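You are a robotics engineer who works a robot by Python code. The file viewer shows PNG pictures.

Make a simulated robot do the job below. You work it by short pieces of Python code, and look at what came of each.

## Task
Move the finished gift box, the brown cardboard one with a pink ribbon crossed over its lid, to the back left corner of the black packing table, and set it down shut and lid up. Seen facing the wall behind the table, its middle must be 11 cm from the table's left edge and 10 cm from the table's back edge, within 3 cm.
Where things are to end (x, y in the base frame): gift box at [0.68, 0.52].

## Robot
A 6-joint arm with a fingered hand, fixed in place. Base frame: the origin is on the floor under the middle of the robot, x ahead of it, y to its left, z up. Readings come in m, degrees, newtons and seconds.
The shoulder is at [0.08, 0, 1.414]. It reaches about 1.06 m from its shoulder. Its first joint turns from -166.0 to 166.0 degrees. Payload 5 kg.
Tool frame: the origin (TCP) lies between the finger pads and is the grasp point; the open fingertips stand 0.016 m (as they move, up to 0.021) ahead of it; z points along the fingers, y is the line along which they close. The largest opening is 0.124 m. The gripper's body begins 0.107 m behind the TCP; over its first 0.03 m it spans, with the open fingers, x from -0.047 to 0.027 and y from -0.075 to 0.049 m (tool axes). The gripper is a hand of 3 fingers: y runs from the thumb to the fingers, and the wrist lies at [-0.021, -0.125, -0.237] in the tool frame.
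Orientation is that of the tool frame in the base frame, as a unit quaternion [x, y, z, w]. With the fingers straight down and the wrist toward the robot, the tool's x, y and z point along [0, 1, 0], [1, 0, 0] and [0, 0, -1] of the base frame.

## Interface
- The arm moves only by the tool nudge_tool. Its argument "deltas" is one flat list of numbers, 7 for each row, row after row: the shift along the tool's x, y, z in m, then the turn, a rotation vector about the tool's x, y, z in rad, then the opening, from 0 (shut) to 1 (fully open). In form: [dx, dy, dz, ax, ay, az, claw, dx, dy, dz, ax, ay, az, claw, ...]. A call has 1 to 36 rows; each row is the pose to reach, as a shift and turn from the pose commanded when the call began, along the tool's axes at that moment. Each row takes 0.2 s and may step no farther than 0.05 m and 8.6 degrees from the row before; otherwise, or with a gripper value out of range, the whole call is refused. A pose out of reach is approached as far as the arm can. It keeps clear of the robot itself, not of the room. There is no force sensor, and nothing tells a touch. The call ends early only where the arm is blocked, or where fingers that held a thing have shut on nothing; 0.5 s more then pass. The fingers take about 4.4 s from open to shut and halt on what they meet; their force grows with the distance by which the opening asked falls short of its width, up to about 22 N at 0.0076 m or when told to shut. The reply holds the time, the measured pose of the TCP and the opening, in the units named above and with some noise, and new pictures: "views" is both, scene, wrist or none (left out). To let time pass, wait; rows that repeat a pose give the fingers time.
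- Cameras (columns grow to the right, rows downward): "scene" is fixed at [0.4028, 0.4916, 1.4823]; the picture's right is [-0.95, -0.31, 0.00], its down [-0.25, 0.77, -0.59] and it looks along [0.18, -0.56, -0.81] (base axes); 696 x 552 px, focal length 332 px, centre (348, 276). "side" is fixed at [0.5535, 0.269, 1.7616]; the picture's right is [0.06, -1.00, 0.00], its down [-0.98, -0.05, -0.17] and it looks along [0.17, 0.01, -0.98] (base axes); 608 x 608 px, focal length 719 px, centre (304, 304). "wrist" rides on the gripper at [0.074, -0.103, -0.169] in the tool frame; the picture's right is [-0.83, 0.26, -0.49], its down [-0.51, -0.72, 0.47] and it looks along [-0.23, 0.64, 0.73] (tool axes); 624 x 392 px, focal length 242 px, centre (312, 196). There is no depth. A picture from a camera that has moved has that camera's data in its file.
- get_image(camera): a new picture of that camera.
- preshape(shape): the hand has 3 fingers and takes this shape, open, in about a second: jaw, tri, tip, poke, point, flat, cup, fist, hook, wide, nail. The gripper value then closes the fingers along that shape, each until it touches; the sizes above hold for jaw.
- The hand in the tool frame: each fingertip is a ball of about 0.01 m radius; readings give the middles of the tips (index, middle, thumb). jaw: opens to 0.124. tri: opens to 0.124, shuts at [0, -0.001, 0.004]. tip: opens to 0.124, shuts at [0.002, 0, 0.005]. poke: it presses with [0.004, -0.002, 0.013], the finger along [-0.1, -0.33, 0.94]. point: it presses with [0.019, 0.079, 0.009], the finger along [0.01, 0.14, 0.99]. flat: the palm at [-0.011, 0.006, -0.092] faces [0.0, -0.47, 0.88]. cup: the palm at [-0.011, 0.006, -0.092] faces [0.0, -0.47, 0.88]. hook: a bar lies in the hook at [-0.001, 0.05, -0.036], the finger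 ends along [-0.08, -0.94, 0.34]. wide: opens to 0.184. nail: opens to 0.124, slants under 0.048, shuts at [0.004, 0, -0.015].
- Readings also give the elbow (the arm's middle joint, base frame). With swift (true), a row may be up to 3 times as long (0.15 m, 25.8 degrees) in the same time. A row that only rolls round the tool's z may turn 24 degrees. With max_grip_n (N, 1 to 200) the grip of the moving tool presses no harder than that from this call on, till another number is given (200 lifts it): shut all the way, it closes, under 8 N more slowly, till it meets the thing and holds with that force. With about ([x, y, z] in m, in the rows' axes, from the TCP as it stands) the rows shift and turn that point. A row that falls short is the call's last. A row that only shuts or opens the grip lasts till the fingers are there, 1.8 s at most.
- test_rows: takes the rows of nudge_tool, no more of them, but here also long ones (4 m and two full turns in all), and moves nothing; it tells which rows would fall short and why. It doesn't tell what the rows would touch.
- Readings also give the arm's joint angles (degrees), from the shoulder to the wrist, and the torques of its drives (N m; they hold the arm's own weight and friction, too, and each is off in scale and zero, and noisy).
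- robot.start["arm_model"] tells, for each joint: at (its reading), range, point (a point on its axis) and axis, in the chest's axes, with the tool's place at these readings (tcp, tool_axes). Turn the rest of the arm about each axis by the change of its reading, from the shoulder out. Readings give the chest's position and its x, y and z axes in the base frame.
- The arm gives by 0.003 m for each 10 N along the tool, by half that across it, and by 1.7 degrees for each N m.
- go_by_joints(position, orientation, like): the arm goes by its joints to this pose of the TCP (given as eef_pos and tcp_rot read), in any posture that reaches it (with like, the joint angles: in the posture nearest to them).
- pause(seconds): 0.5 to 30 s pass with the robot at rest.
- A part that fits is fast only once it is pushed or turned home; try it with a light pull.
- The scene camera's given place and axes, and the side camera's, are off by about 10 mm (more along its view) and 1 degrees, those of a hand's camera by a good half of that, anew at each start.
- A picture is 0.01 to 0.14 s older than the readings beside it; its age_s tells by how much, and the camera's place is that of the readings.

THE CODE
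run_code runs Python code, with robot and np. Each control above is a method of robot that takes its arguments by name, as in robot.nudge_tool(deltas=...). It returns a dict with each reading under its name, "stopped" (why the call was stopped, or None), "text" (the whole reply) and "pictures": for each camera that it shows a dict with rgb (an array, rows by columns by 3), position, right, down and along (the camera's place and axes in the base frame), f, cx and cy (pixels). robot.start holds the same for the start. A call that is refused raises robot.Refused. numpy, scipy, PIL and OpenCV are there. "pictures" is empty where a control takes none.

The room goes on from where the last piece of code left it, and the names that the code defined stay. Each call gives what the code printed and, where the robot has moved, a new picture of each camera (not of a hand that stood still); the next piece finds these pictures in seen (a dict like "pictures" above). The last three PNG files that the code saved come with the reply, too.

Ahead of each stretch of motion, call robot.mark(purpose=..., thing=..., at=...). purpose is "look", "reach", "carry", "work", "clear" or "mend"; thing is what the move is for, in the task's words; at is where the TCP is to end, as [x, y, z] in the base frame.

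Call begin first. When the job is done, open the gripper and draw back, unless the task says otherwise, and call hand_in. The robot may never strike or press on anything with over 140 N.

Request:
begin()

```text
The code runs in /workdir/runs/start0.
t: 0.0
eef_pos: [0.7441, 0.0436, 1.0721]
tcp_rot: [0.707, 0.707, 0.0, 0.0]
gripper_width: 0.1236
shape: jaw
fingertips: [[0.0091, 0.0714, 0.0042], [-0.0162, 0.0718, 0.0046], [0.0005, -0.0724, 0.0019]]
joint angles: [-2.4, 31.4, 0.0, 103.4, -1.4, -97.8, 1.7]
joint torques: [-0.28, 26.73, 0.24, 8.99, 0.08, 1.44, 0.09]
elbow: [0.3308, 0.0088, 1.0796]
chest position: [-0.0, -0.0012, 1.4132]
chest axes: [[1.0, 0.0, 0.0], [0.0, 1.0, 0.0], [0.0, 0.0, 1.0]]
at 0 s; pictures: scene, wrist, side
```

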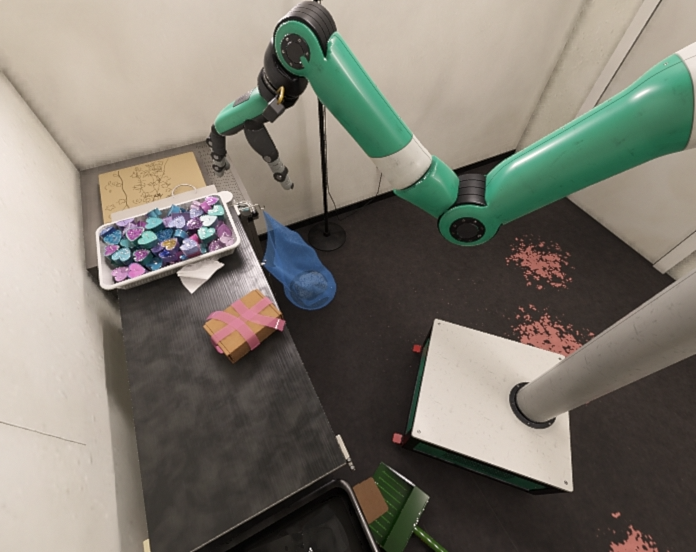

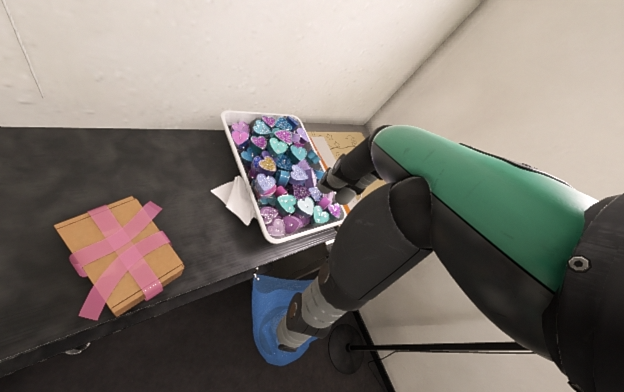

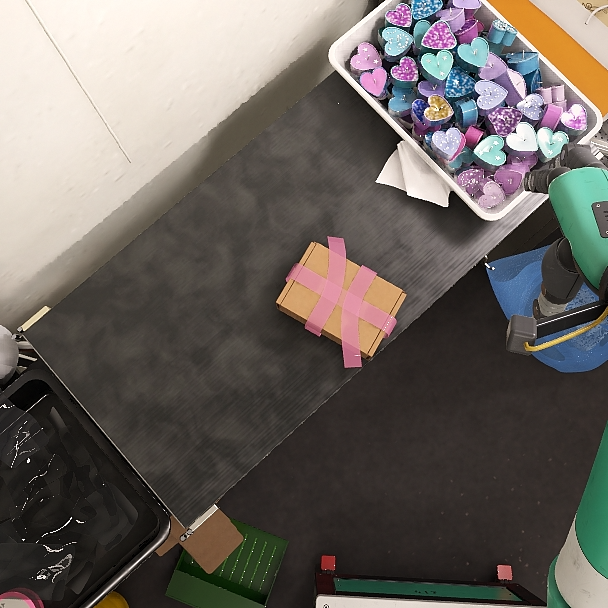

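```python
from PIL import Image
import json
S=robot.start
print({k:v for k,v in S.items() if k not in('pictures','text')})
P=S['pictures']
for k,p in P.items():
    print(k,{a:b for a,b in p.items() if a!='rgb'})
def crop(p,box,s,name):
    im=Image.fromarray(np.asarray(p['rgb']).astype(np.uint8)).crop(box)
    im=im.resize((im.width*s,im.height*s),Image.BICUBIC); im.save(name)
crop(P['side'],(260,220,420,380),6,'a.png')
crop(P['scene'],(190,275,300,375),9,'b.png')
crop(P['wrist'],(40,180,200,330),6,'c.png')
```

```text
{'stopped': None, 't': 0.0, 'eef_pos': [0.7441, 0.0436, 1.0721], 'tcp_rot': [0.707, 0.707, 0.0, 0.0], 'gripper_width': 0.1236, 'shape': 'jaw', 'fingertips': [[0.0091, 0.0714, 0.0042], [-0.0162, 0.0718, 0.0046], [0.0005, -0.0724, 0.0019]], 'joint angles': [-2.4, 31.4, 0.0, 103.4, -1.4, -97.8, 1.7], 'joint torques': [-0.28, 26.73, 0.24, 8.99, 0.08, 1.44, 0.09], 'elbow': [0.3308, 0.0088, 1.0796], 'chest position': [-0.0, -0.0012, 1.4132], 'chest axes': [[1.0, 0.0, 0.0], [0.0, 1.0, 0.0], [0.0, 0.0, 1.0]], 'arm_model': {'at': [-2.35, 31.35, 0.0, 103.44, -1.43, -97.81, 1.68], 'range': [[-164.0, 164.0], [-66.0, 124.0], [0.0, 0.0], [2.0, 147.0], [-164.0, 164.0], [-115.0, 55.0], [-172.0, 172.0]], 'point': [[0.08, 0.0, 0.1069], [0.08, 0.0, 0.0002], [0.1447, 0.0027, -0.1061], [0.3295, 0.0102, -0.3336], [0.4409, 0.0148, -0.2787], [0.6183, 0.0221, -0.1024], [0.6605, 0.0221, -0.1583]], 'axis': [[0.0, 0.0, -1.0], [0.041, -0.9992, 0.0], [0.0, 0.0, 0.0], [0.041, -0.9992, 0.0], [0.7091, 0.0291, 0.7045], [0.0235, -0.9996, 0.0177], [0.6018, 0.0, -0.7986]], 'slides': [False, False, False, False, False, False, False], 'tcp': [0.7432, 0.0435, -0.3399], 'tool_axes': [[0.0, 1.0, 0.0], [1.0, 0.0, 0.0], [0.0, 0.0, -1.0]]}}
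scene {'position': array([0.4028, 0.4916, 1.4823]), 'right': array([-0.9505, -0.3107,  0.    ]), 'down': array([-0.2507,  0.767 , -0.5906]), 'along': array([ 0.1835, -0.5614, -0.807 ]), 'f': 332.3, 'cx': 348.0, 'cy': 276.0, 'age_s': 0.082}
wrist {'position': array([0.6392, 0.1175, 1.2425]), 'right': array([ 0.2626, -0.8305,  0.4912]), 'down': array([-0.7224, -0.5067, -0.4705]), 'along': array([ 0.6396, -0.2313, -0.733 ]), 'f': 242.4, 'cx': 312.0, 'cy': 196.0, 'age_s': 0.101}
side {'position': array([0.5535, 0.269 , 1.7616]), 'right': array([ 0.0558, -0.9984,  0.    ]), 'down': array([-0.9835, -0.0549, -0.1726]), 'along': array([ 0.1724,  0.0096, -0.985 ]), 'f': 719.3, 'cx': 304.0, 'cy': 304.0, 'age_s': 0.087}
at 0 s; pictures: a.png, b.png, c.png
```

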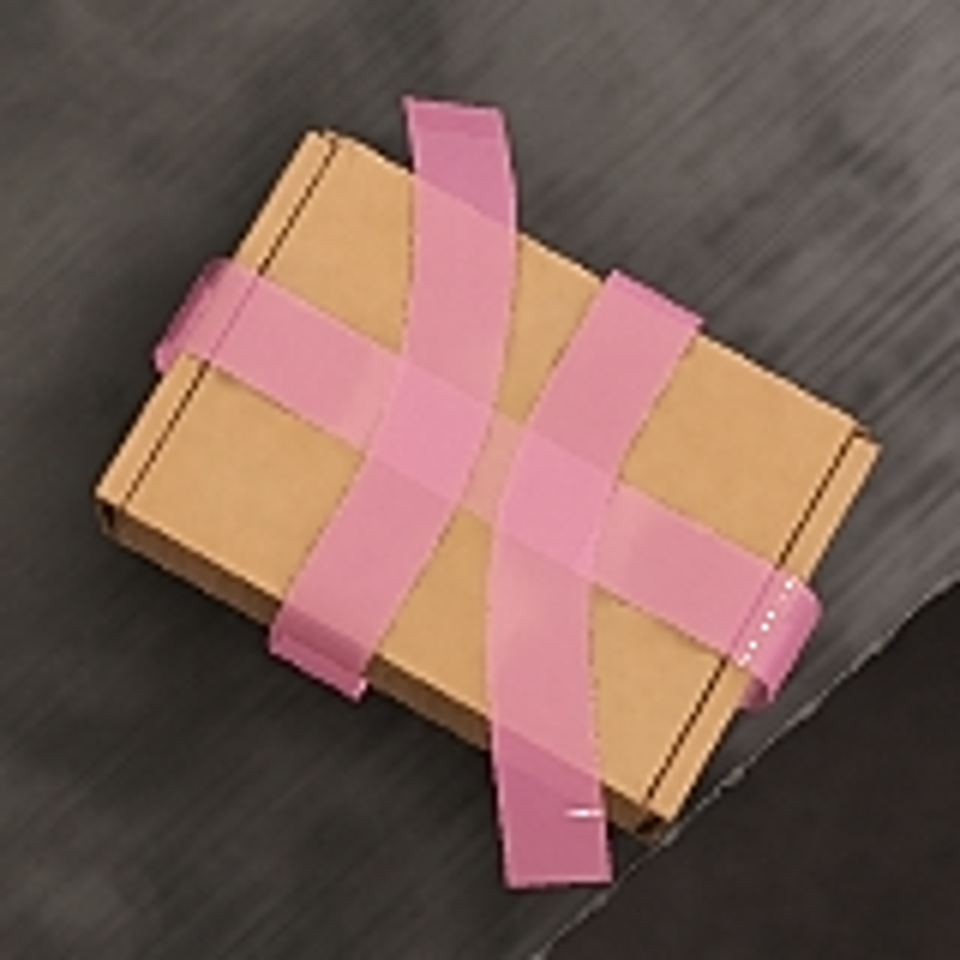

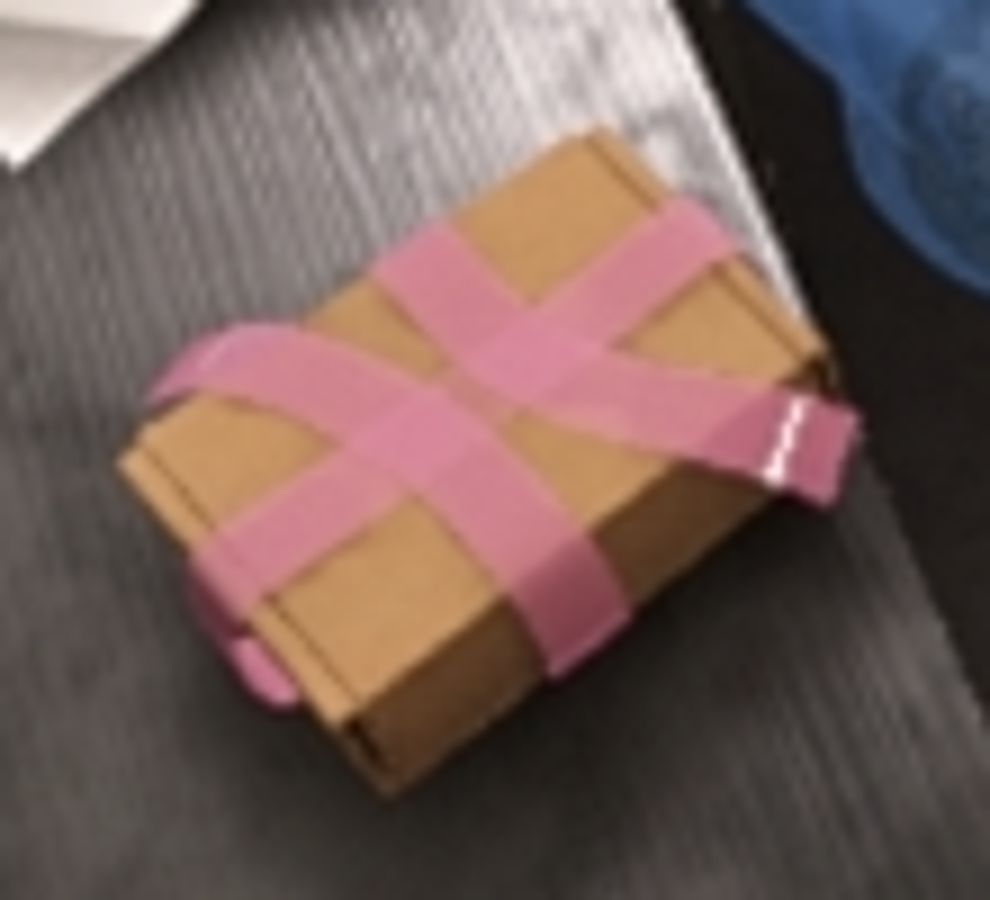

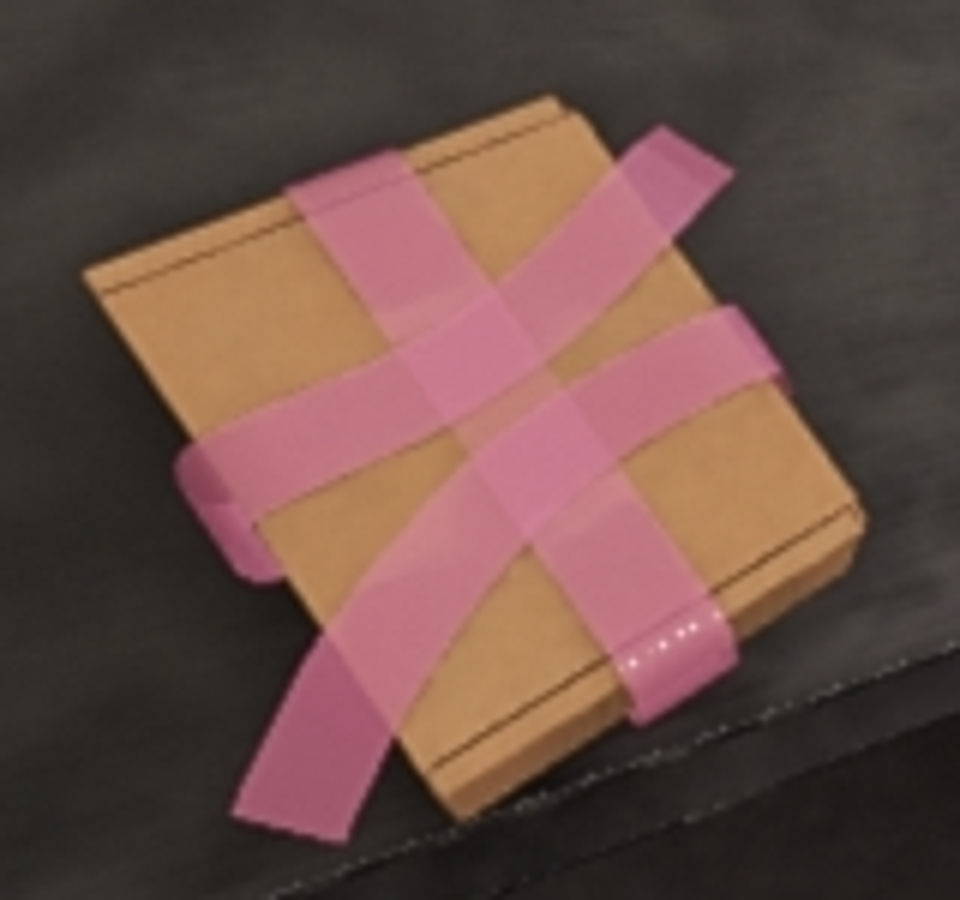

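```python
def ray(p,uv):
    d=p['along']+p['right']*(uv[0]-p['cx'])/p['f']+p['down']*(uv[1]-p['cy'])/p['f']
    return np.array(p['position']),d/np.linalg.norm(d)
def tri(obs):
    A=np.zeros((3,3));b=np.zeros(3)
    R=[ray(p,uv) for p,uv in obs]
    for o,d in R:
        M=np.eye(3)-np.outer(d,d);A+=M;b+=M@o
    X=np.linalg.solve(A,b)
    return X,[round(float(np.linalg.norm(np.cross(X-o,d))),4) for o,d in R]
def proj(p,X):
    v=np.array(X)-p['position'];z=v@p['along']
    return np.array([p['cx']+p['f']*(v@p['right'])/z,p['cy']+p['f']*(v@p['down'])/z])
def onz(p,uv,z):
    o,d=ray(p,uv);return o+d*(z-o[2])/d[2]
sd=lambda u,v:(260+u/6,220+v/6)
sc=lambda u,v:(190+u/9,275+v/9)
wr=lambda u,v:(40+u/6,180+v/6)
pts={'A':(sd(95,492),sc(335,727),wr(82,272)),
'B':(sd(308,130),sc(117,462),wr(553,94)),
'C':(sd(881,446),sc(605,127),wr(866,518)),
'D':(sd(672,820),sc(830,345),wr(445,795)),
'r1':(sd(507,886),sc(835,505),wr(232,812)),
'r2':(sd(611,880),sc(862,415),wr(347,843)),
}
for k,(a,b,c) in pts.items():
    print(k,tri([(P['side'],a),(P['scene'],b),(P['wrist'],c)]), tri([(P['side'],a),(P['scene'],b)])[0],tri([(P['scene'],b),(P['wrist'],c)])[0],tri([(P['side'],a),(P['wrist'],c)])[0])
crop(P['side'],(0,260,304,564),4,'a.png')
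crop(P['scene'],(90,180,390,552),3,'b.png')
crop(P['wrist'],(0,80,360,392),3,'c.png')
```

```text
A (array([0.723695  , 0.31032353, 0.82465545]), [0.0076, 0.0039, 0.0046]) [0.71430708 0.31489261 0.85027693] [0.72742694 0.30750889 0.82264722] [0.7263441  0.31633746 0.80172014]
B (array([0.80631143, 0.26765802, 0.82939955]), [0.007, 0.0039, 0.0049]) [0.79613703 0.27342969 0.85202226] [0.81055043 0.26472322 0.82616153] [0.81156806 0.27153434 0.80776108]
C (array([0.74174878, 0.14133113, 0.83066241]), [0.0052, 0.001, 0.0044]) [0.73614287 0.14595975 0.84097788] [0.74615681 0.1389925  0.82585707] [0.74311524 0.14088583 0.82249737]
D (array([0.65872547, 0.18220678, 0.82623736]), [0.007, 0.0022, 0.0051]) [0.65208903 0.18846881 0.84466212] [0.66263814 0.17971484 0.82330283] [0.66056403 0.1836398  0.7929261 ]
r1 (array([0.64422019, 0.21612512, 0.81012549]), [0.0076, 0.0027, 0.0051]) [0.63725897 0.22232349 0.83210458] [0.648158   0.21362248 0.80772127] [0.64492465 0.21941471 0.77768127]
r2 (array([0.64605544, 0.1936835 , 0.81638771]), [0.0075, 0.0026, 0.0051]) [0.63930368 0.20038068 0.83737327] [0.64995402 0.1910187  0.81371284] [0.64713865 0.19596064 0.77968684]
at 0 s; pictures: a.png, b.png, c.png
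```

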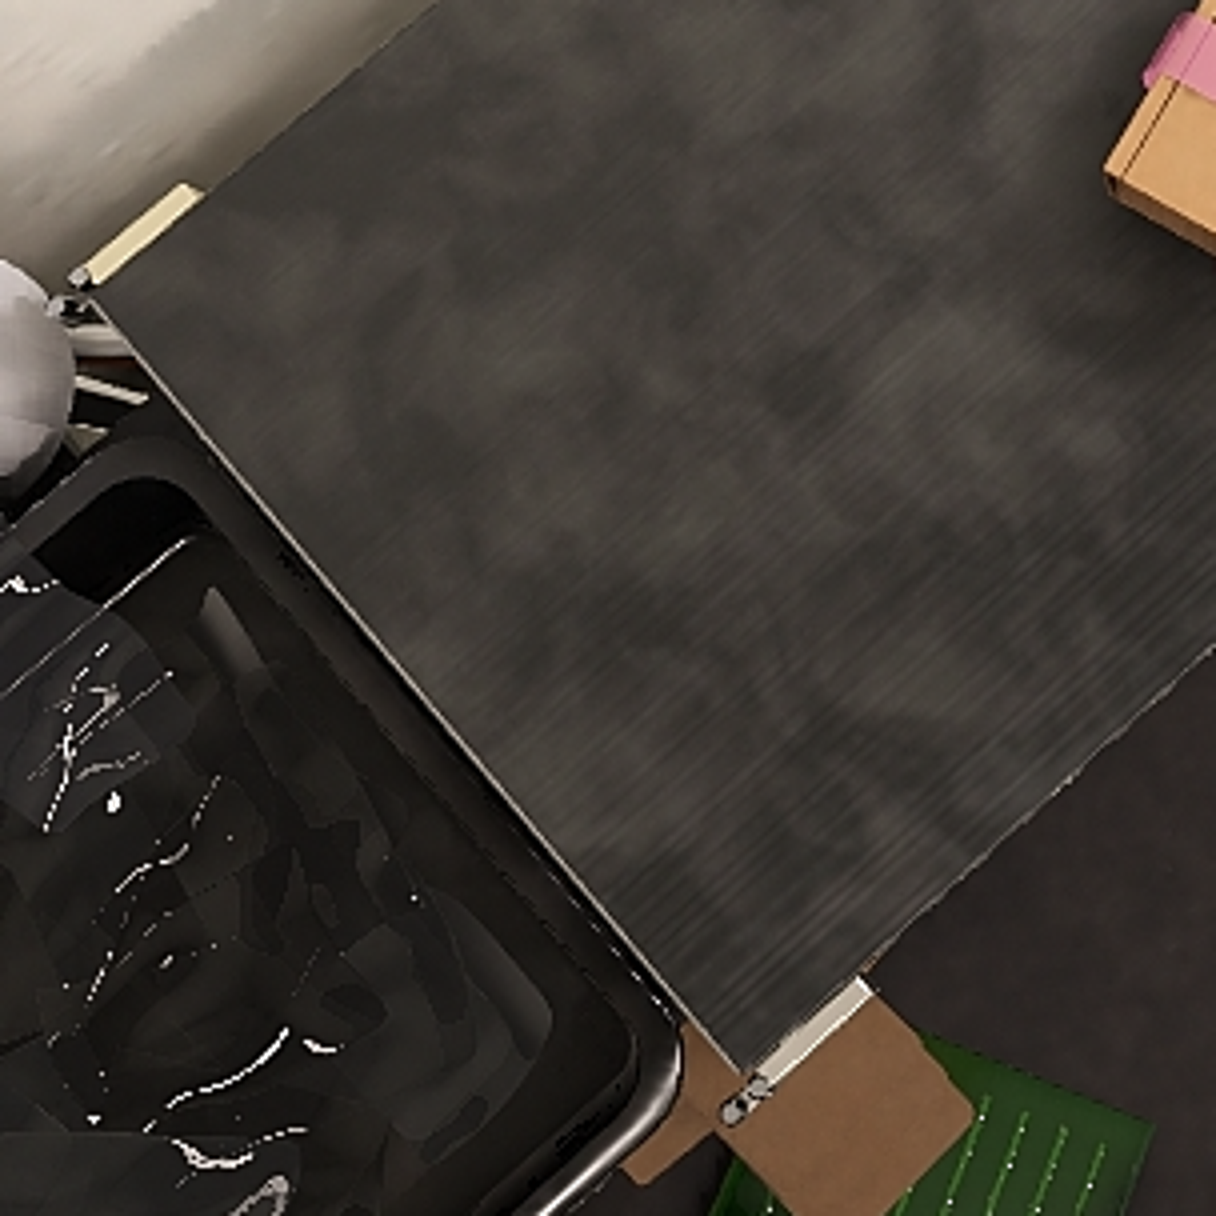

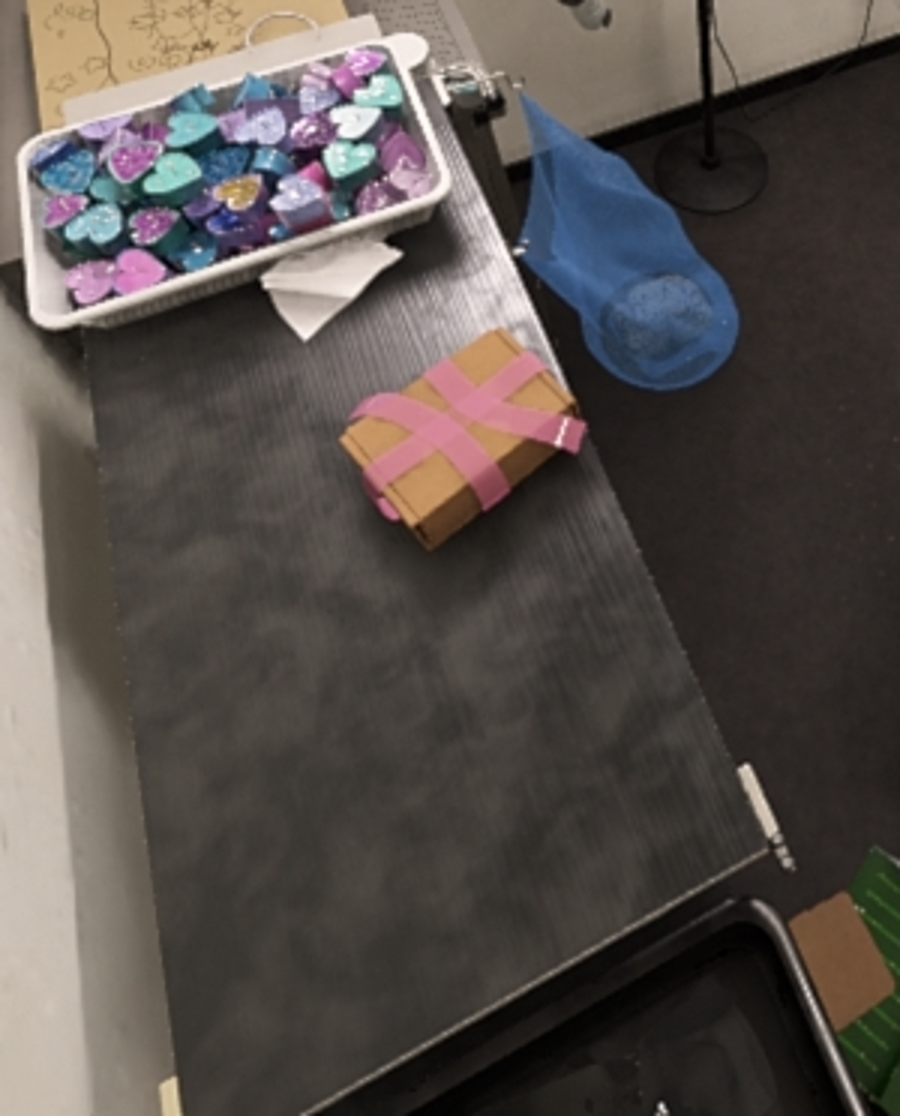

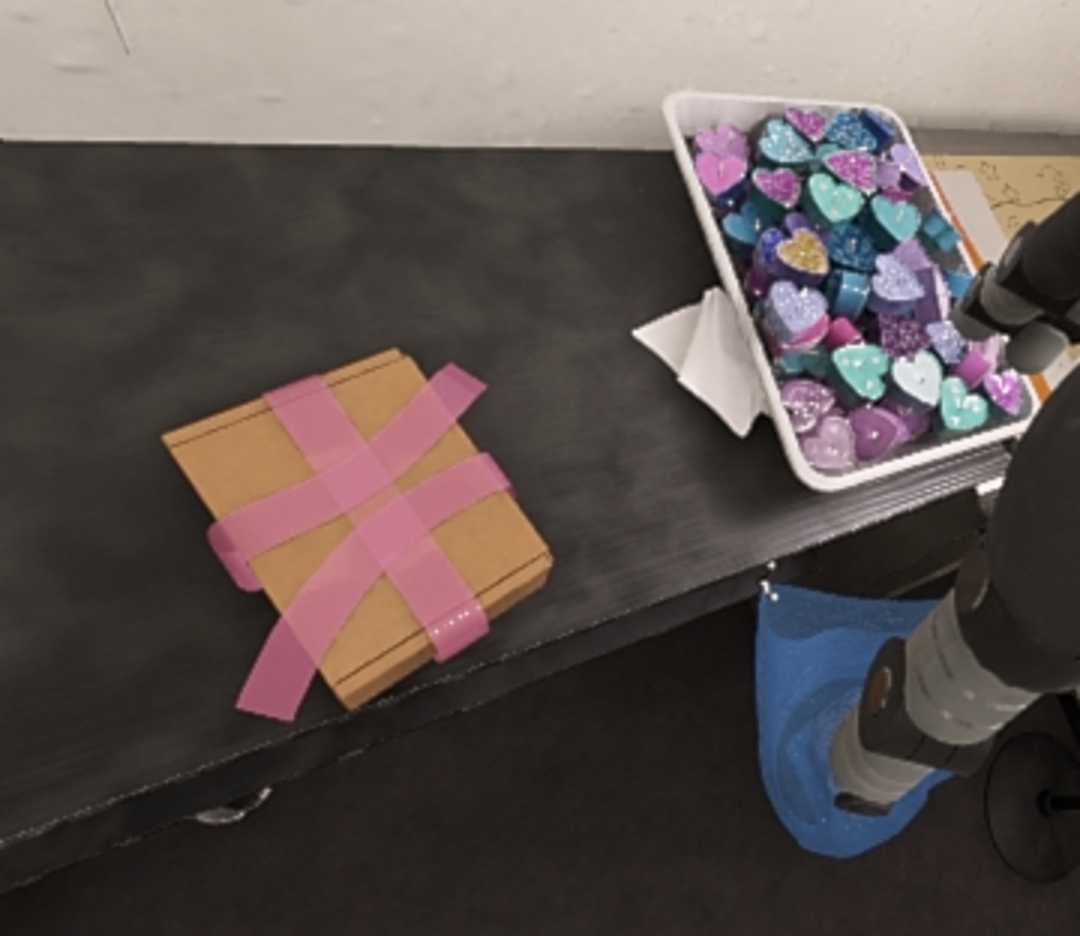

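```python
from scipy.spatial.transform import Rotation as Ro
from PIL import ImageDraw
def tipsW(r):
    R=Ro.from_quat(r['tcp_rot']);return np.array(r['eef_pos'])+R.apply(np.array(r['fingertips']))
def cropm(p,box,s,name,Xs=(),rad=0.01):
    im=Image.fromarray(np.asarray(p['rgb']).astype(np.uint8)).crop(box)
    im=im.resize((im.width*s,im.height*s),Image.BICUBIC)
    d=ImageDraw.Draw(im)
    for X in Xs:
        u=(proj(p,X)-np.array(box[:2]))*s
        r=rad*p['f']/((np.array(X)-p['position'])@p['along'])*s
        d.ellipse([u[0]-r,u[1]-r,u[0]+r,u[1]+r],outline=(255,0,0))
    im.save(name)
T=tipsW(S)
cropm(P['side'],(470,120,608,370),5,'a.png',T)
cropm(P['scene'],(190,110,310,230),8,'b.png',T)
cropm(P['wrist'],(250,140,400,370),5,'c.png',T)
```

```text
at 0 s; pictures: a.png, b.png, c.png
```

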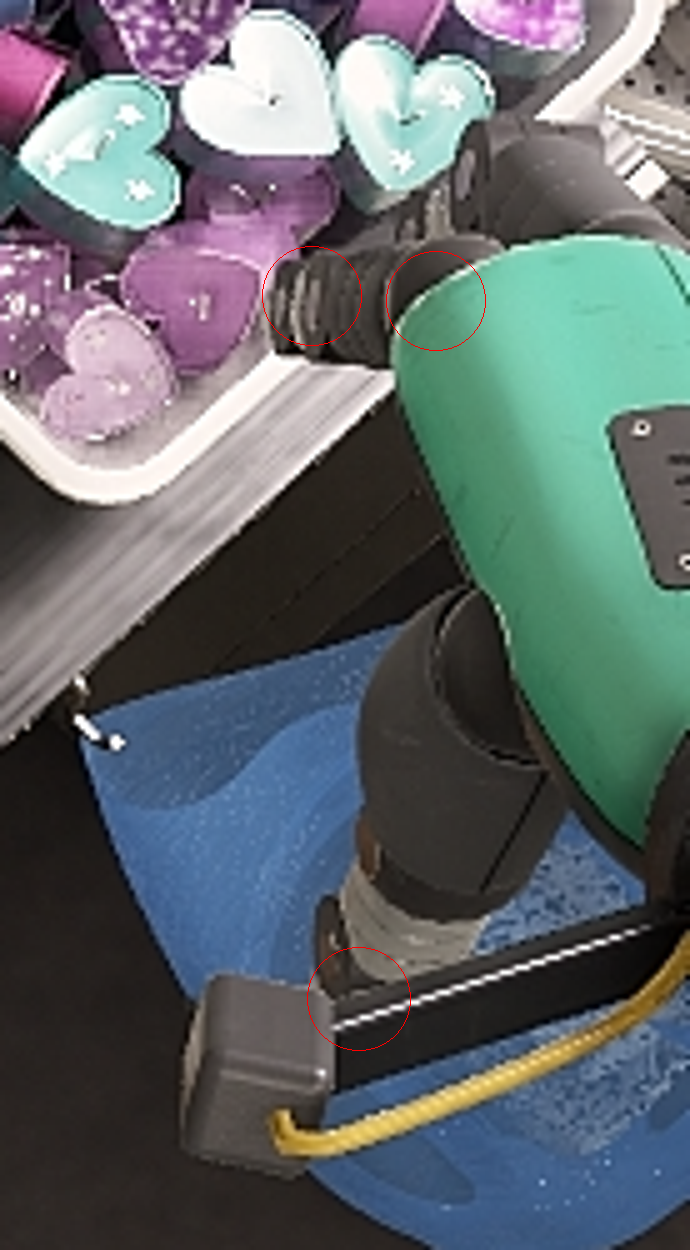

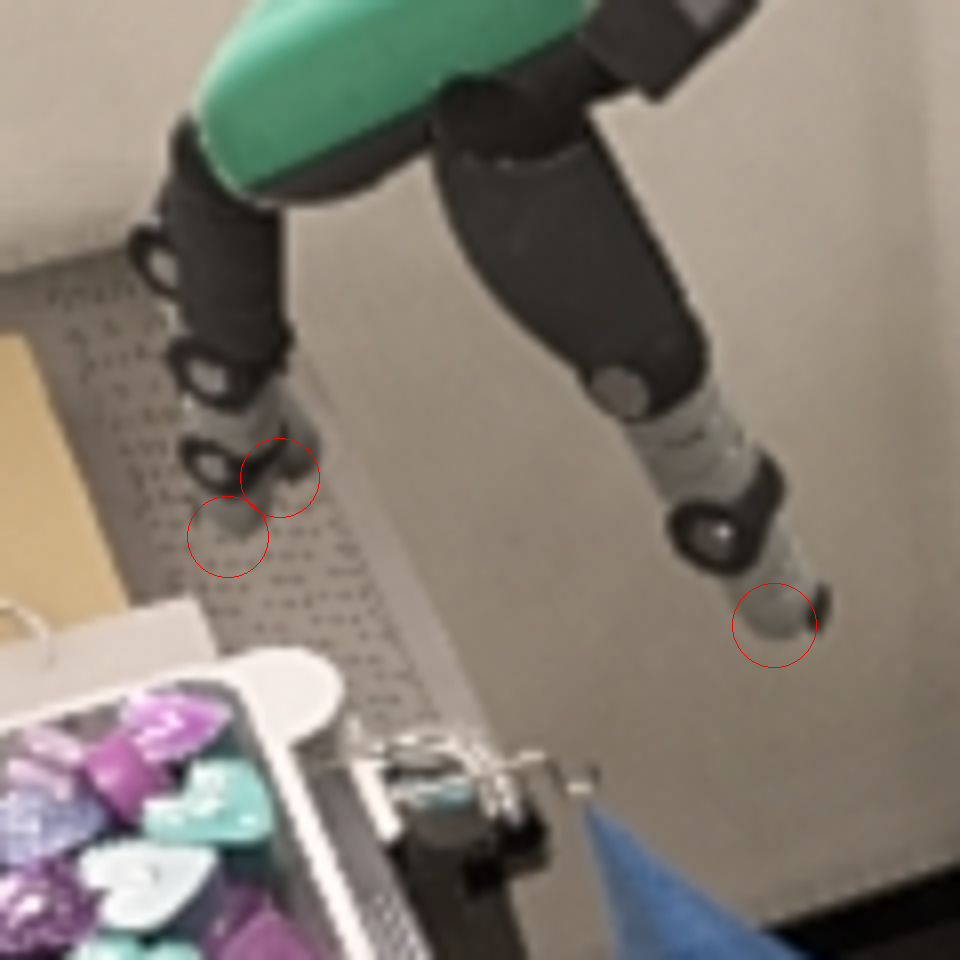

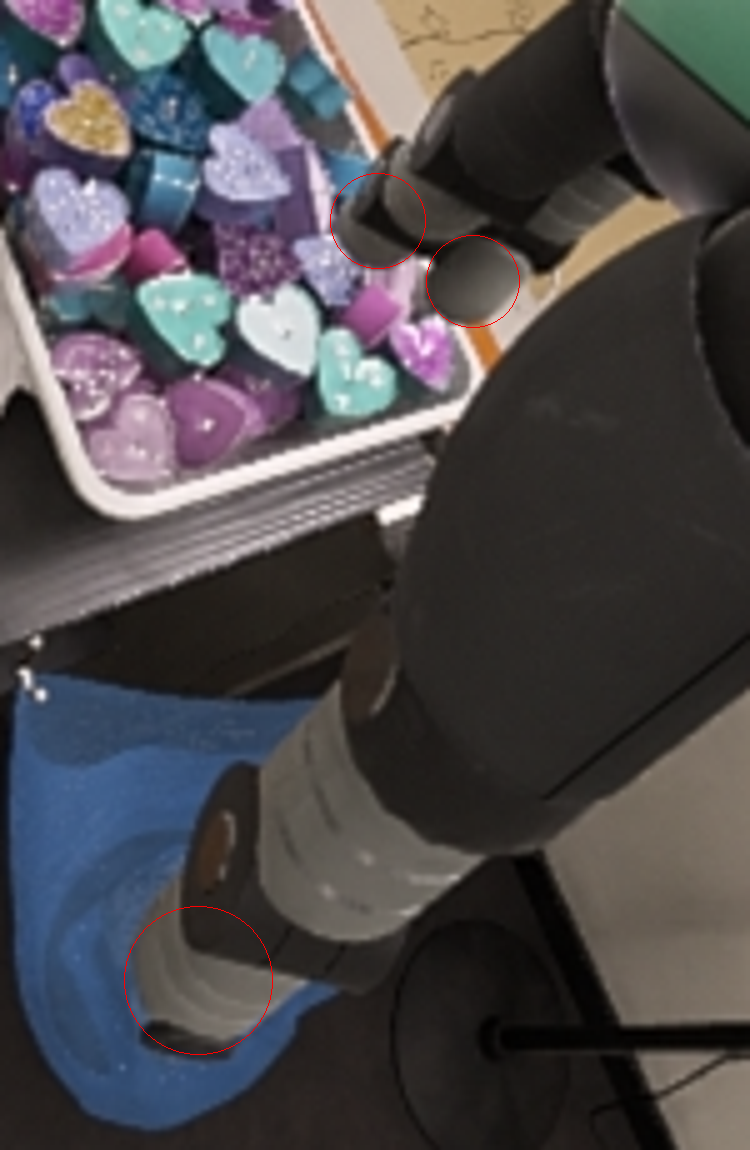

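```python
crop(P['side'],(320,0,608,230),4,'a.png')
crop(P['scene'],(90,185,260,305),7,'b.png')
crop(P['wrist'],(200,100,360,250),7,'c.png')
```

```text
at 0 s; pictures: a.png, b.png, c.png
```

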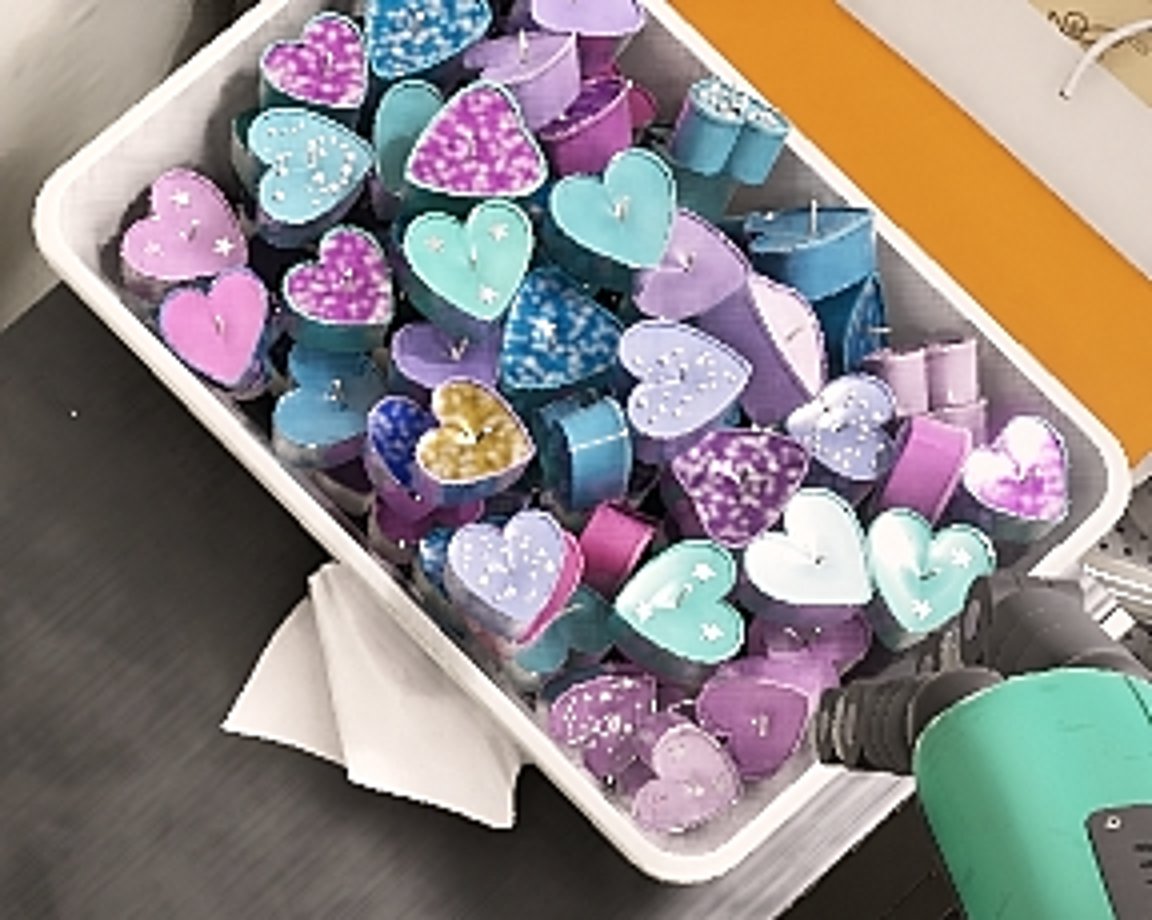

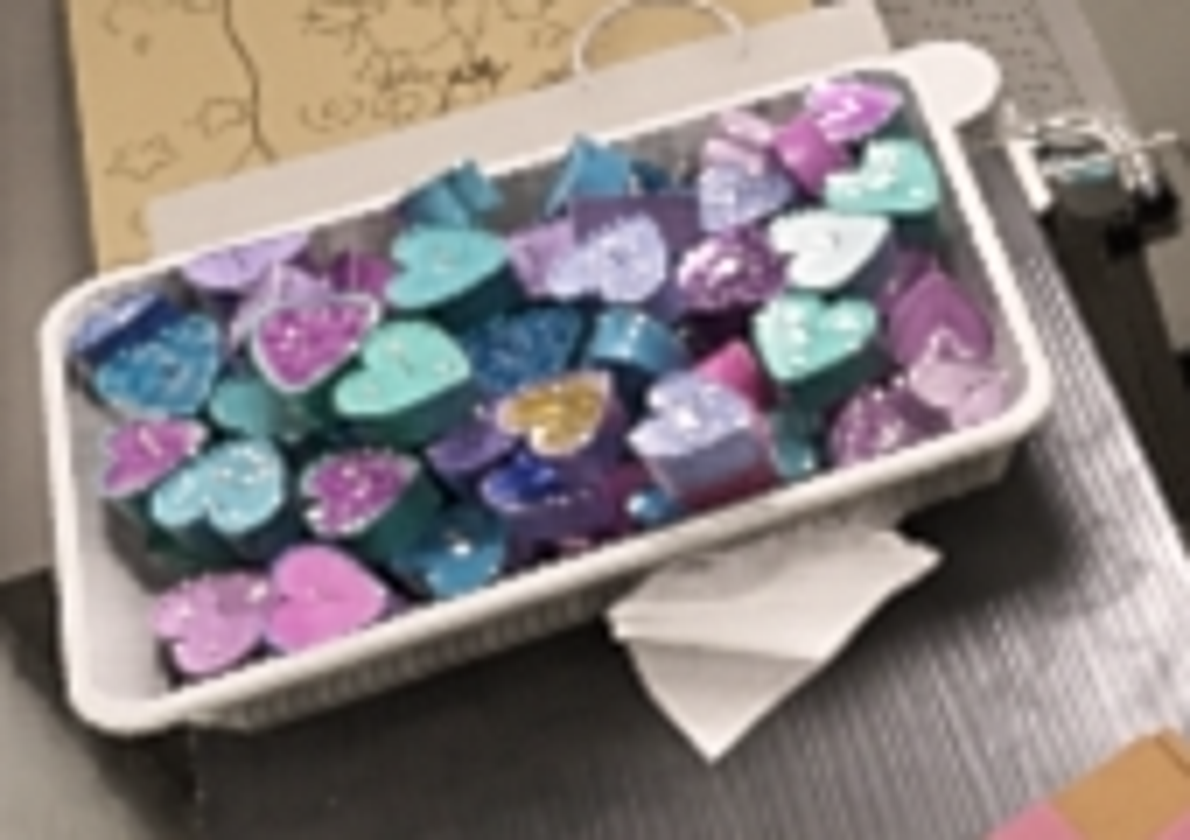

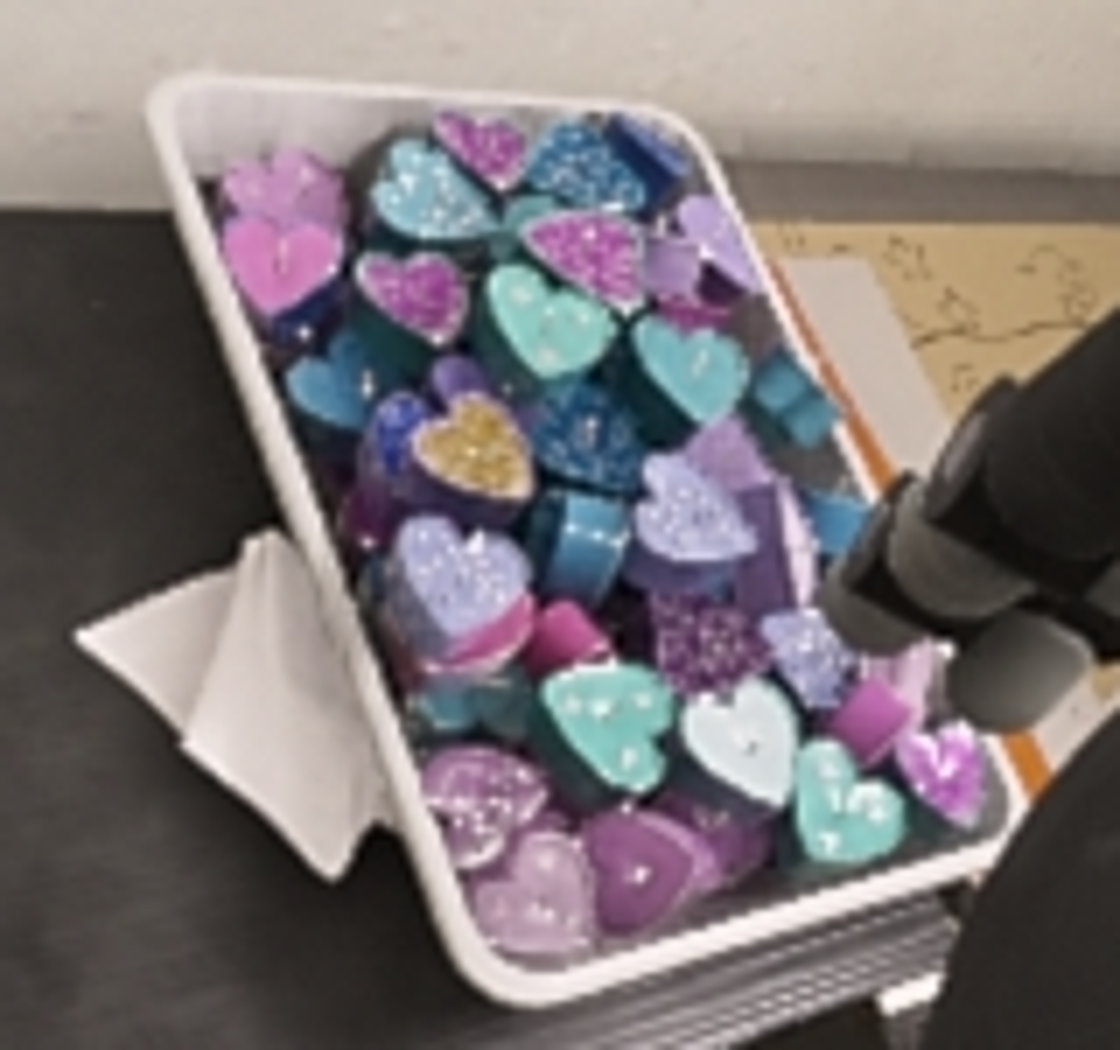

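```python
from scipy.optimize import least_squares
s2=lambda u,v:(320+u/4,v/4); c2=lambda u,v:(90+u/7,185+v/7); w2=lambda u,v:(200+u/7,100+v/7)
s3=lambda u,v:(u/4,260+v/4); c3=lambda u,v:(90+u/3,180+v/3); w3=lambda u,v:(u/3,80+v/3)
obs={k:dict(zip(('side','scene','wrist'),v)) for k,v in pts.items()}
def add(k,a,b,c): obs[k]={n:x for n,x in zip(('side','scene','wrist'),(a,b,c)) if x is not None}
add('p1',s2(221,728),c2(712,764),w2(74,636))
add('p2',s2(512,827),c2(942,555),w2(335,882))
add('h1',s2(817,560),c2(832,243),w2(748,745))
add('h2',s2(620,211),c2(447,264),w2(697,370))
add('h3',s2(220,328),c2(325,602),w2(282,266))
add('h4',s2(473,260),c2(403,371),w2(548,322))
add('h5',s2(473,435),c2(555,412),w2(475,450))
add('FL',s3(745,1075),c3(768,850),None)
add('cl',s3(866,985),c3(745,767),None)
add('cb',s3(186,183),c3(160,1081),None)
add('Ab',sd(110,542),sc(388,800),None)
add('Db',sd(660,846),None,wr(462,822))
add('Cb',None,None,wr(848,570));del obs['Cb']
known=[('scene',T[0],(190+232/8,110+500/8)),('scene',T[2],(190+780/8,110+598/8)),('scene',T[1],(190+284/8,110+443/8)),
 ('side',T[0],(470+318/5,120+306/5)),
 ('wrist',T[0],(250+380/5,140+220/5)),('wrist',T[1],(250+473/5,140+279/5)),('wrist',T[2],(250+200/5,140+975/5))]
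# table edge points
front=[('side',s3(1213,650)),('side',s3(1070,778)),('side',sd(735,775)),('side',sd(955,583)),('scene',c3(650,578)),('scene',c3(716,725)),('scene',sc(668,0)),('wrist',w3(10,842)),('wrist',w3(250,760)),('wrist',wr(900,663)),('wrist',w3(700,586))]
back=[('side',s3(440,0)),('side',s3(210,188)),('side',s2(10,322)),('scene',c3(118,630)),('scene',c3(157,930)),('scene',c3(175,1070)),('wrist',w3(10,140)),('wrist',w3(660,150))]
left=[('side',s3(95,303)),('side',s3(420,688)),('scene',c3(310,1112)),('scene',c3(540,981))]
names=list(obs);cams=['side','scene','wrist']
def adj(p,x):
    R=Ro.from_rotvec(x[3:]);q=dict(p);q['position']=p['position']+x[:3]
    for k in('right','down','along'):q[k]=R.apply(p[k])
    return q
X0=np.array([tri([(P[c],uv) for c,uv in obs[n].items()])[0] for n in names])
def unpack(x):
    C={c:adj(P[c],x[6*i:6*i+6]) for i,c in enumerate(cams)}
    return C,x[18:23],dict(zip(names,x[23:].reshape(-1,3)))
def res(x):
    C,(zt,th,df,db,dl),X=unpack(x);r=[]
    for i,c in enumerate(cams):
        k=0.55 if c=='wrist' else 1
        r+=list(x[6*i:6*i+3]/(0.008*k))+list(x[6*i+3:6*i+6]/(np.radians(0.7)*k))
    for n in names:
        for c,uv in obs[n].items(): r+=list((proj(C[c],X[n])-uv)/0.7)
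    for c,Y,uv in known: r+=list((proj(C[c],Y)-uv)/1.3)
    zs=np.array([X[k][2] for k in 'ABCD']);r+=list((zs-zs.mean())/0.001)
    for k in('FL','Ab','Db'): r.append((X[k][2]-zt)/0.001)
    r+=list((X['Ab']-X['A'])[:2]/0.0015)+list((X['Db']-X['D'])[:2]/0.0015)
    n=np.array([np.cos(th),np.sin(th),0]);l=np.array([-np.sin(th),np.cos(th),0])
    for L,nn,d in((front,n,df),(back,n,db),(left,l,dl)):
        for c,uv in L: r.append((onz(C[c],uv,zt)@nn-d)/0.002)
    return np.array(r)
x0=np.r_[np.zeros(18),0.79,0.75,0.6,0.95,0.0,X0.ravel()]
o=least_squares(res,x0,loss='soft_l1')
C,tb,X=unpack(o.x)
np.set_printoptions(precision=4,suppress=True)
print(o.cost,len(o.fun));print(o.x[:18].reshape(3,6));print(tb,np.degrees(tb[1]))
cov=np.linalg.inv(o.jac.T@o.jac);print('sd',np.sqrt(np.diag(cov))[18:26])
for k in X:print(k,X[k])
ctr=np.mean([X[k] for k in 'ABCD'],0);print('ctr',ctr)
for a,b in('AB','DC','DA','CB'):
    v=X[b]-X[a];print(a,b,np.linalg.norm(v),np.degrees(np.arctan2(v[1],v[0])))
th=tb[1];n=np.array([np.cos(th),np.sin(th),0]);l=np.array([-np.sin(th),np.cos(th),0])
print('goal',n*(tb[3]-0.10)+l*(tb[4]-0.11))
```

```text
13.908966028055989 164
[[ 0.001  -0.0017 -0.0131 -0.0008 -0.009  -0.0018]
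 [ 0.0062 -0.0008  0.0005  0.0074  0.0165  0.0055]
 [-0.0015  0.0008  0.0014 -0.0012  0.0001  0.0005]]
[ 0.7618  0.7885  0.5946  0.9457 -0.0103] 45.17748025520885
sd [0.0066 0.0057 0.0032 0.0056 0.0063 0.0022 0.0026 0.0053]
A [0.7273 0.3126 0.8116]
B [0.8131 0.2698 0.8115]
C [0.748  0.1399 0.8113]
D [0.6622 0.1824 0.8113]
r1 [0.6472 0.2171 0.7957]
r2 [0.6492 0.1942 0.8008]
p1 [0.9197 0.1834 0.7633]
p2 [0.884  0.0799 0.7739]
h1 [ 0.9667 -0.011   0.828 ]
h2 [1.0804 0.0611 0.8477]
h3 [1.0452 0.1935 0.8193]
h4 [1.0588 0.1116 0.8495]
h5 [0.9958 0.1102 0.8483]
FL [0.4272 0.4151 0.7617]
cl [0.4579 0.3763 0.7664]
cb [0.7131 0.6313 0.769 ]
Ab [0.7266 0.3116 0.7618]
Db [0.6616 0.1821 0.7619]
ctr [0.7376 0.2262 0.8115]
A B 0.095880483975512 -26.495748159037433
D C 0.09579300265712096 -26.327547619947563
D A 0.145559407318534 63.43568630932832
C B 0.14527819992778598 63.40090317062817
goal [0.6815 0.5151 0.    ]
at 0 s; pictures: none, as the robot has not moved
```

```python
R0=Ro.from_quat(S['tcp_rot']);p0=np.array(S['eef_pos'])
c4=lambda u,v:(190+u/8,110+v/8);w4=lambda u,v:(250+u/5,140+v/5);s4=lambda u,v:(470+u/5,120+v/5)
for k,ob in {'th_dist':[(C['scene'],c4(717,533)),(C['wrist'],w4(215,850)),(C['side'],s4(330,940))],
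 'th_mid':[(C['scene'],c4(620,392)),(C['wrist'],w4(368,668)),(C['side'],s4(368,850))],
 'ix_dist':[(C['scene'],c4(213,465)),(C['wrist'],w4(385,158))],
 'ix_mid':[(C['scene'],c4(207,377)),(C['wrist'],w4(437,120))]}.items():
    Y,e=tri(ob);print(k,R0.inv().apply(Y-p0),e)
def Rdown(yaw):
    return Ro.from_euler('z',yaw,degrees=True)*Ro.from_matrix(np.array([[0,1,0],[1,0,0],[0,0,-1.]]).T)
def row(pc,Rc,p,R,g):
    return list(Rc.inv().apply(np.array(p)-pc))+list((Rc.inv()*R).as_rotvec())+[g]
Rg=Rdown(-26.5)
rows=[]
for p in([0.7376,0.2262,0.88],[0.7376,0.2262,0.79],[0.7376,0.2262,0.85],[0.681,0.517,0.85],[0.681,0.517,0.79],[0.681,0.517,0.9],[0.62,0.46,0.98]):
    rows+=row(p0,R0,p,Rg,1)
print(robot.test_rows(deltas=[float(x) for x in rows])['text'])
```

```text
th_dist [ 0.0139 -0.0635 -0.0225] [0.0019, 0.0008, 0.0027]
th_mid [ 0.0202 -0.0525 -0.0616] [0.0003, 0.001, 0.0008]
ix_dist [ 0.02    0.0646 -0.0157] [0.0019, 0.0019]
ix_mid [ 0.0215  0.0548 -0.0409] [0.0, 0.0]
would fall short: row 4, 5, 6 (row 4: the arm is stretched; short by 0.023 m and 0.0 degrees; another posture of the arm reaches the last pose)
fingertips at the last pose, as now bent (base frame): [[0.687, 0.436, 0.977], [0.676, 0.413, 0.976], [0.555, 0.492, 0.979]]
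at 0 s; pictures: scene, wrist, side
```

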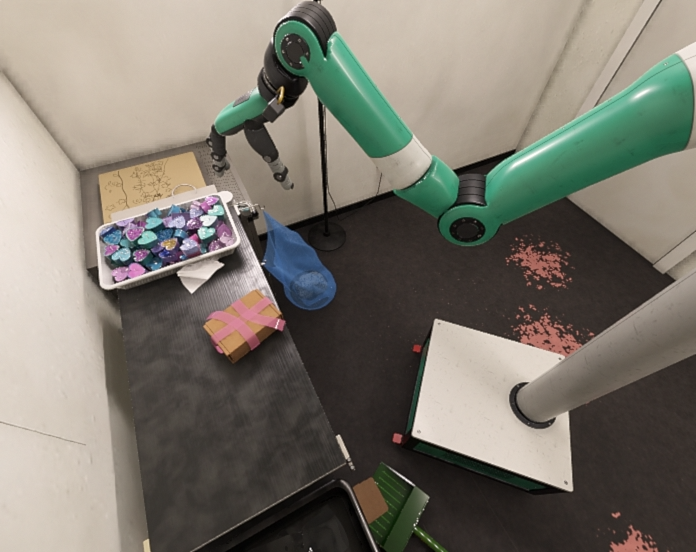

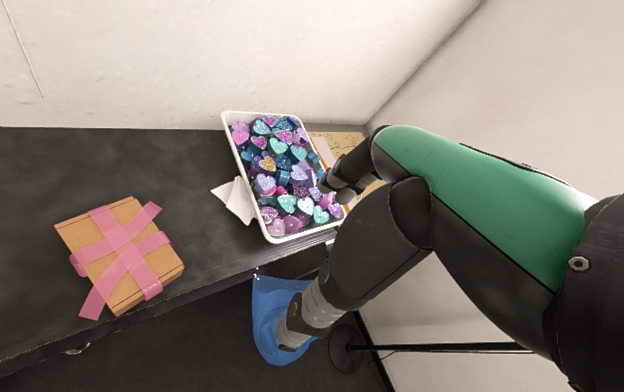

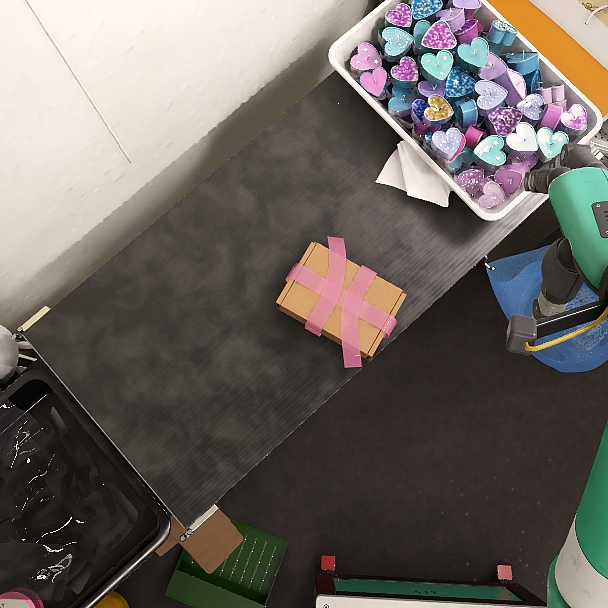

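```python
for yaw in(-10,0,10,20,30,45.2):
    rows=[]
    for p,y in(([0.7376,0.2262,0.88],-26.5),([0.7376,0.2262,0.785],-26.5),([0.7376,0.2262,0.85],-26.5),([0.681,0.517,0.85],yaw),([0.681,0.517,0.78],yaw),([0.681,0.517,0.9],yaw),([0.62,0.46,0.98],yaw)):
        rows+=row(p0,R0,p,Rdown(y),1)
    print(yaw,robot.test_rows(deltas=[float(x) for x in rows])['text'].split('\n')[0])
W,e=tri([(C['side'],(131,163)),(C['scene'],(86,444)),(C['wrist'],(43,97))]);print(W,e,W@n)
```

```text
-10 would fall short: row 5 (row 5: the arm is stretched; short by 0.034 m and 0.0 degrees; another posture of the arm reaches the last pose)
0 would fall short: row 5 (row 5: the arm is stretched; short by 0.008 m and 0.0 degrees; another posture of the arm reaches the last pose)
10 every row is in reach
20 every row is in reach
30 every row is in reach
45.2 every row is in reach
[0.9451 0.5478 0.7224] [0.0002, 0.0006, 0.0008] 1.0547873992435794
at 0 s; pictures: scene, wrist, side
```

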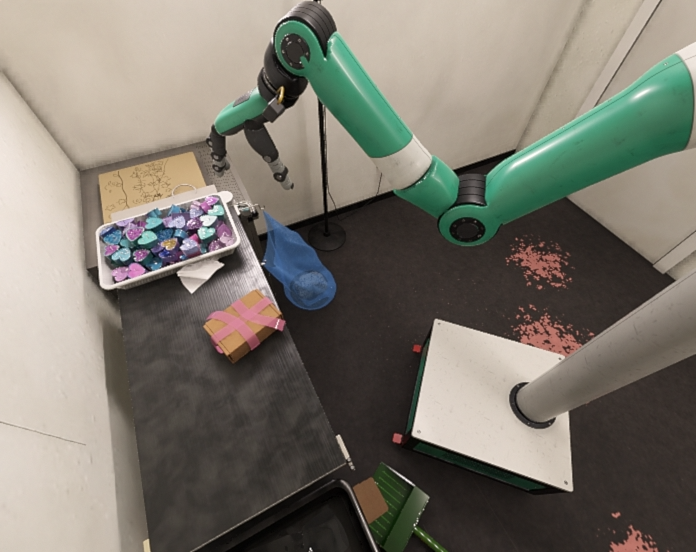

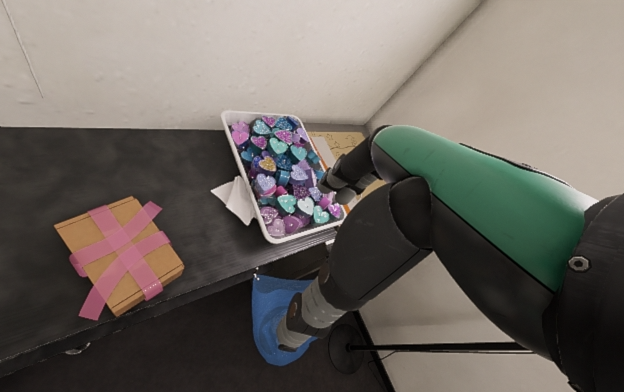

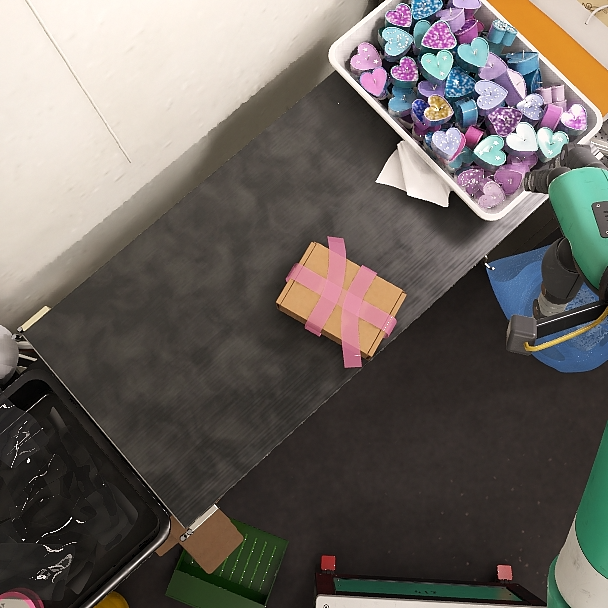

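```python
cur={'p':np.array([0.7441,0.0436,1.0721]),'R':Rdown(0)}
def go(poses,**kw):
    rows=[]
    for p,R,g in poses: rows+=row(cur['p'],cur['R'],p,R,g)
    r=robot.nudge_tool(deltas=[float(x) for x in rows],**kw)
    cur['p']=np.array(poses[-1][0],float);cur['R']=poses[-1][1]
    print(r['text']);return r
def bez(cp,t):
    cp=[np.array(c,float) for c in cp]
    while len(cp)>1: cp=[a*(1-t)+b*t for a,b in zip(cp,cp[1:])]
    return cp[0]
sm=lambda t:(lambda u:u*u*(3-2*u))(min(max(t,0),1))
def path(cp,N):
    ts=np.linspace(0,1,400);Q=np.array([bez(cp,t) for t in ts]);s=np.r_[0,np.cumsum(np.linalg.norm(np.diff(Q,axis=0),axis=1))];s/=s[-1]
    return [(bez(cp,np.interp(sm(i/N),s,ts)),sm(i/N)) for i in range(1,N+1)]
pre=np.array([0.7380,0.2270,0.865])
robot.mark(purpose='reach',thing='gift box',at=[0.738,0.227,0.79])
ps=[(p,Rdown(-26.5*min(1,s/0.9)),1) for p,s in path([cur['p'],[0.738,0.227,1.0],pre],12)]
r1=go(ps,views='both')
```

```text
t: 3.0
eef_pos: [0.7342, 0.2262, 0.8662]
tcp_rot: [0.851, 0.525, -0.001, 0.001]
gripper_width: 0.1237
shape: jaw
fingertips: [[0.0091, 0.0714, 0.0042], [-0.0162, 0.0718, 0.0046], [0.0005, -0.0724, 0.0019]]
joint angles: [-26.3, 27.7, 0.0, 74.5, -29.4, -79.3, 52.6]
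joint torques: [-0.23, 26.66, 0.68, 11.0, -0.9, 1.06, 0.03]
elbow: [0.2853, 0.1021, 1.0646]
joints allow a turn about the tool's z of: [60.0, -130.0]
chest position: [-0.0, -0.0012, 1.4132]
chest axes: [[1.0, 0.0, 0.0], [0.0, 1.0, 0.0], [0.0, 0.0, 1.0]]
at 3 s; pictures: scene, wrist, side
```

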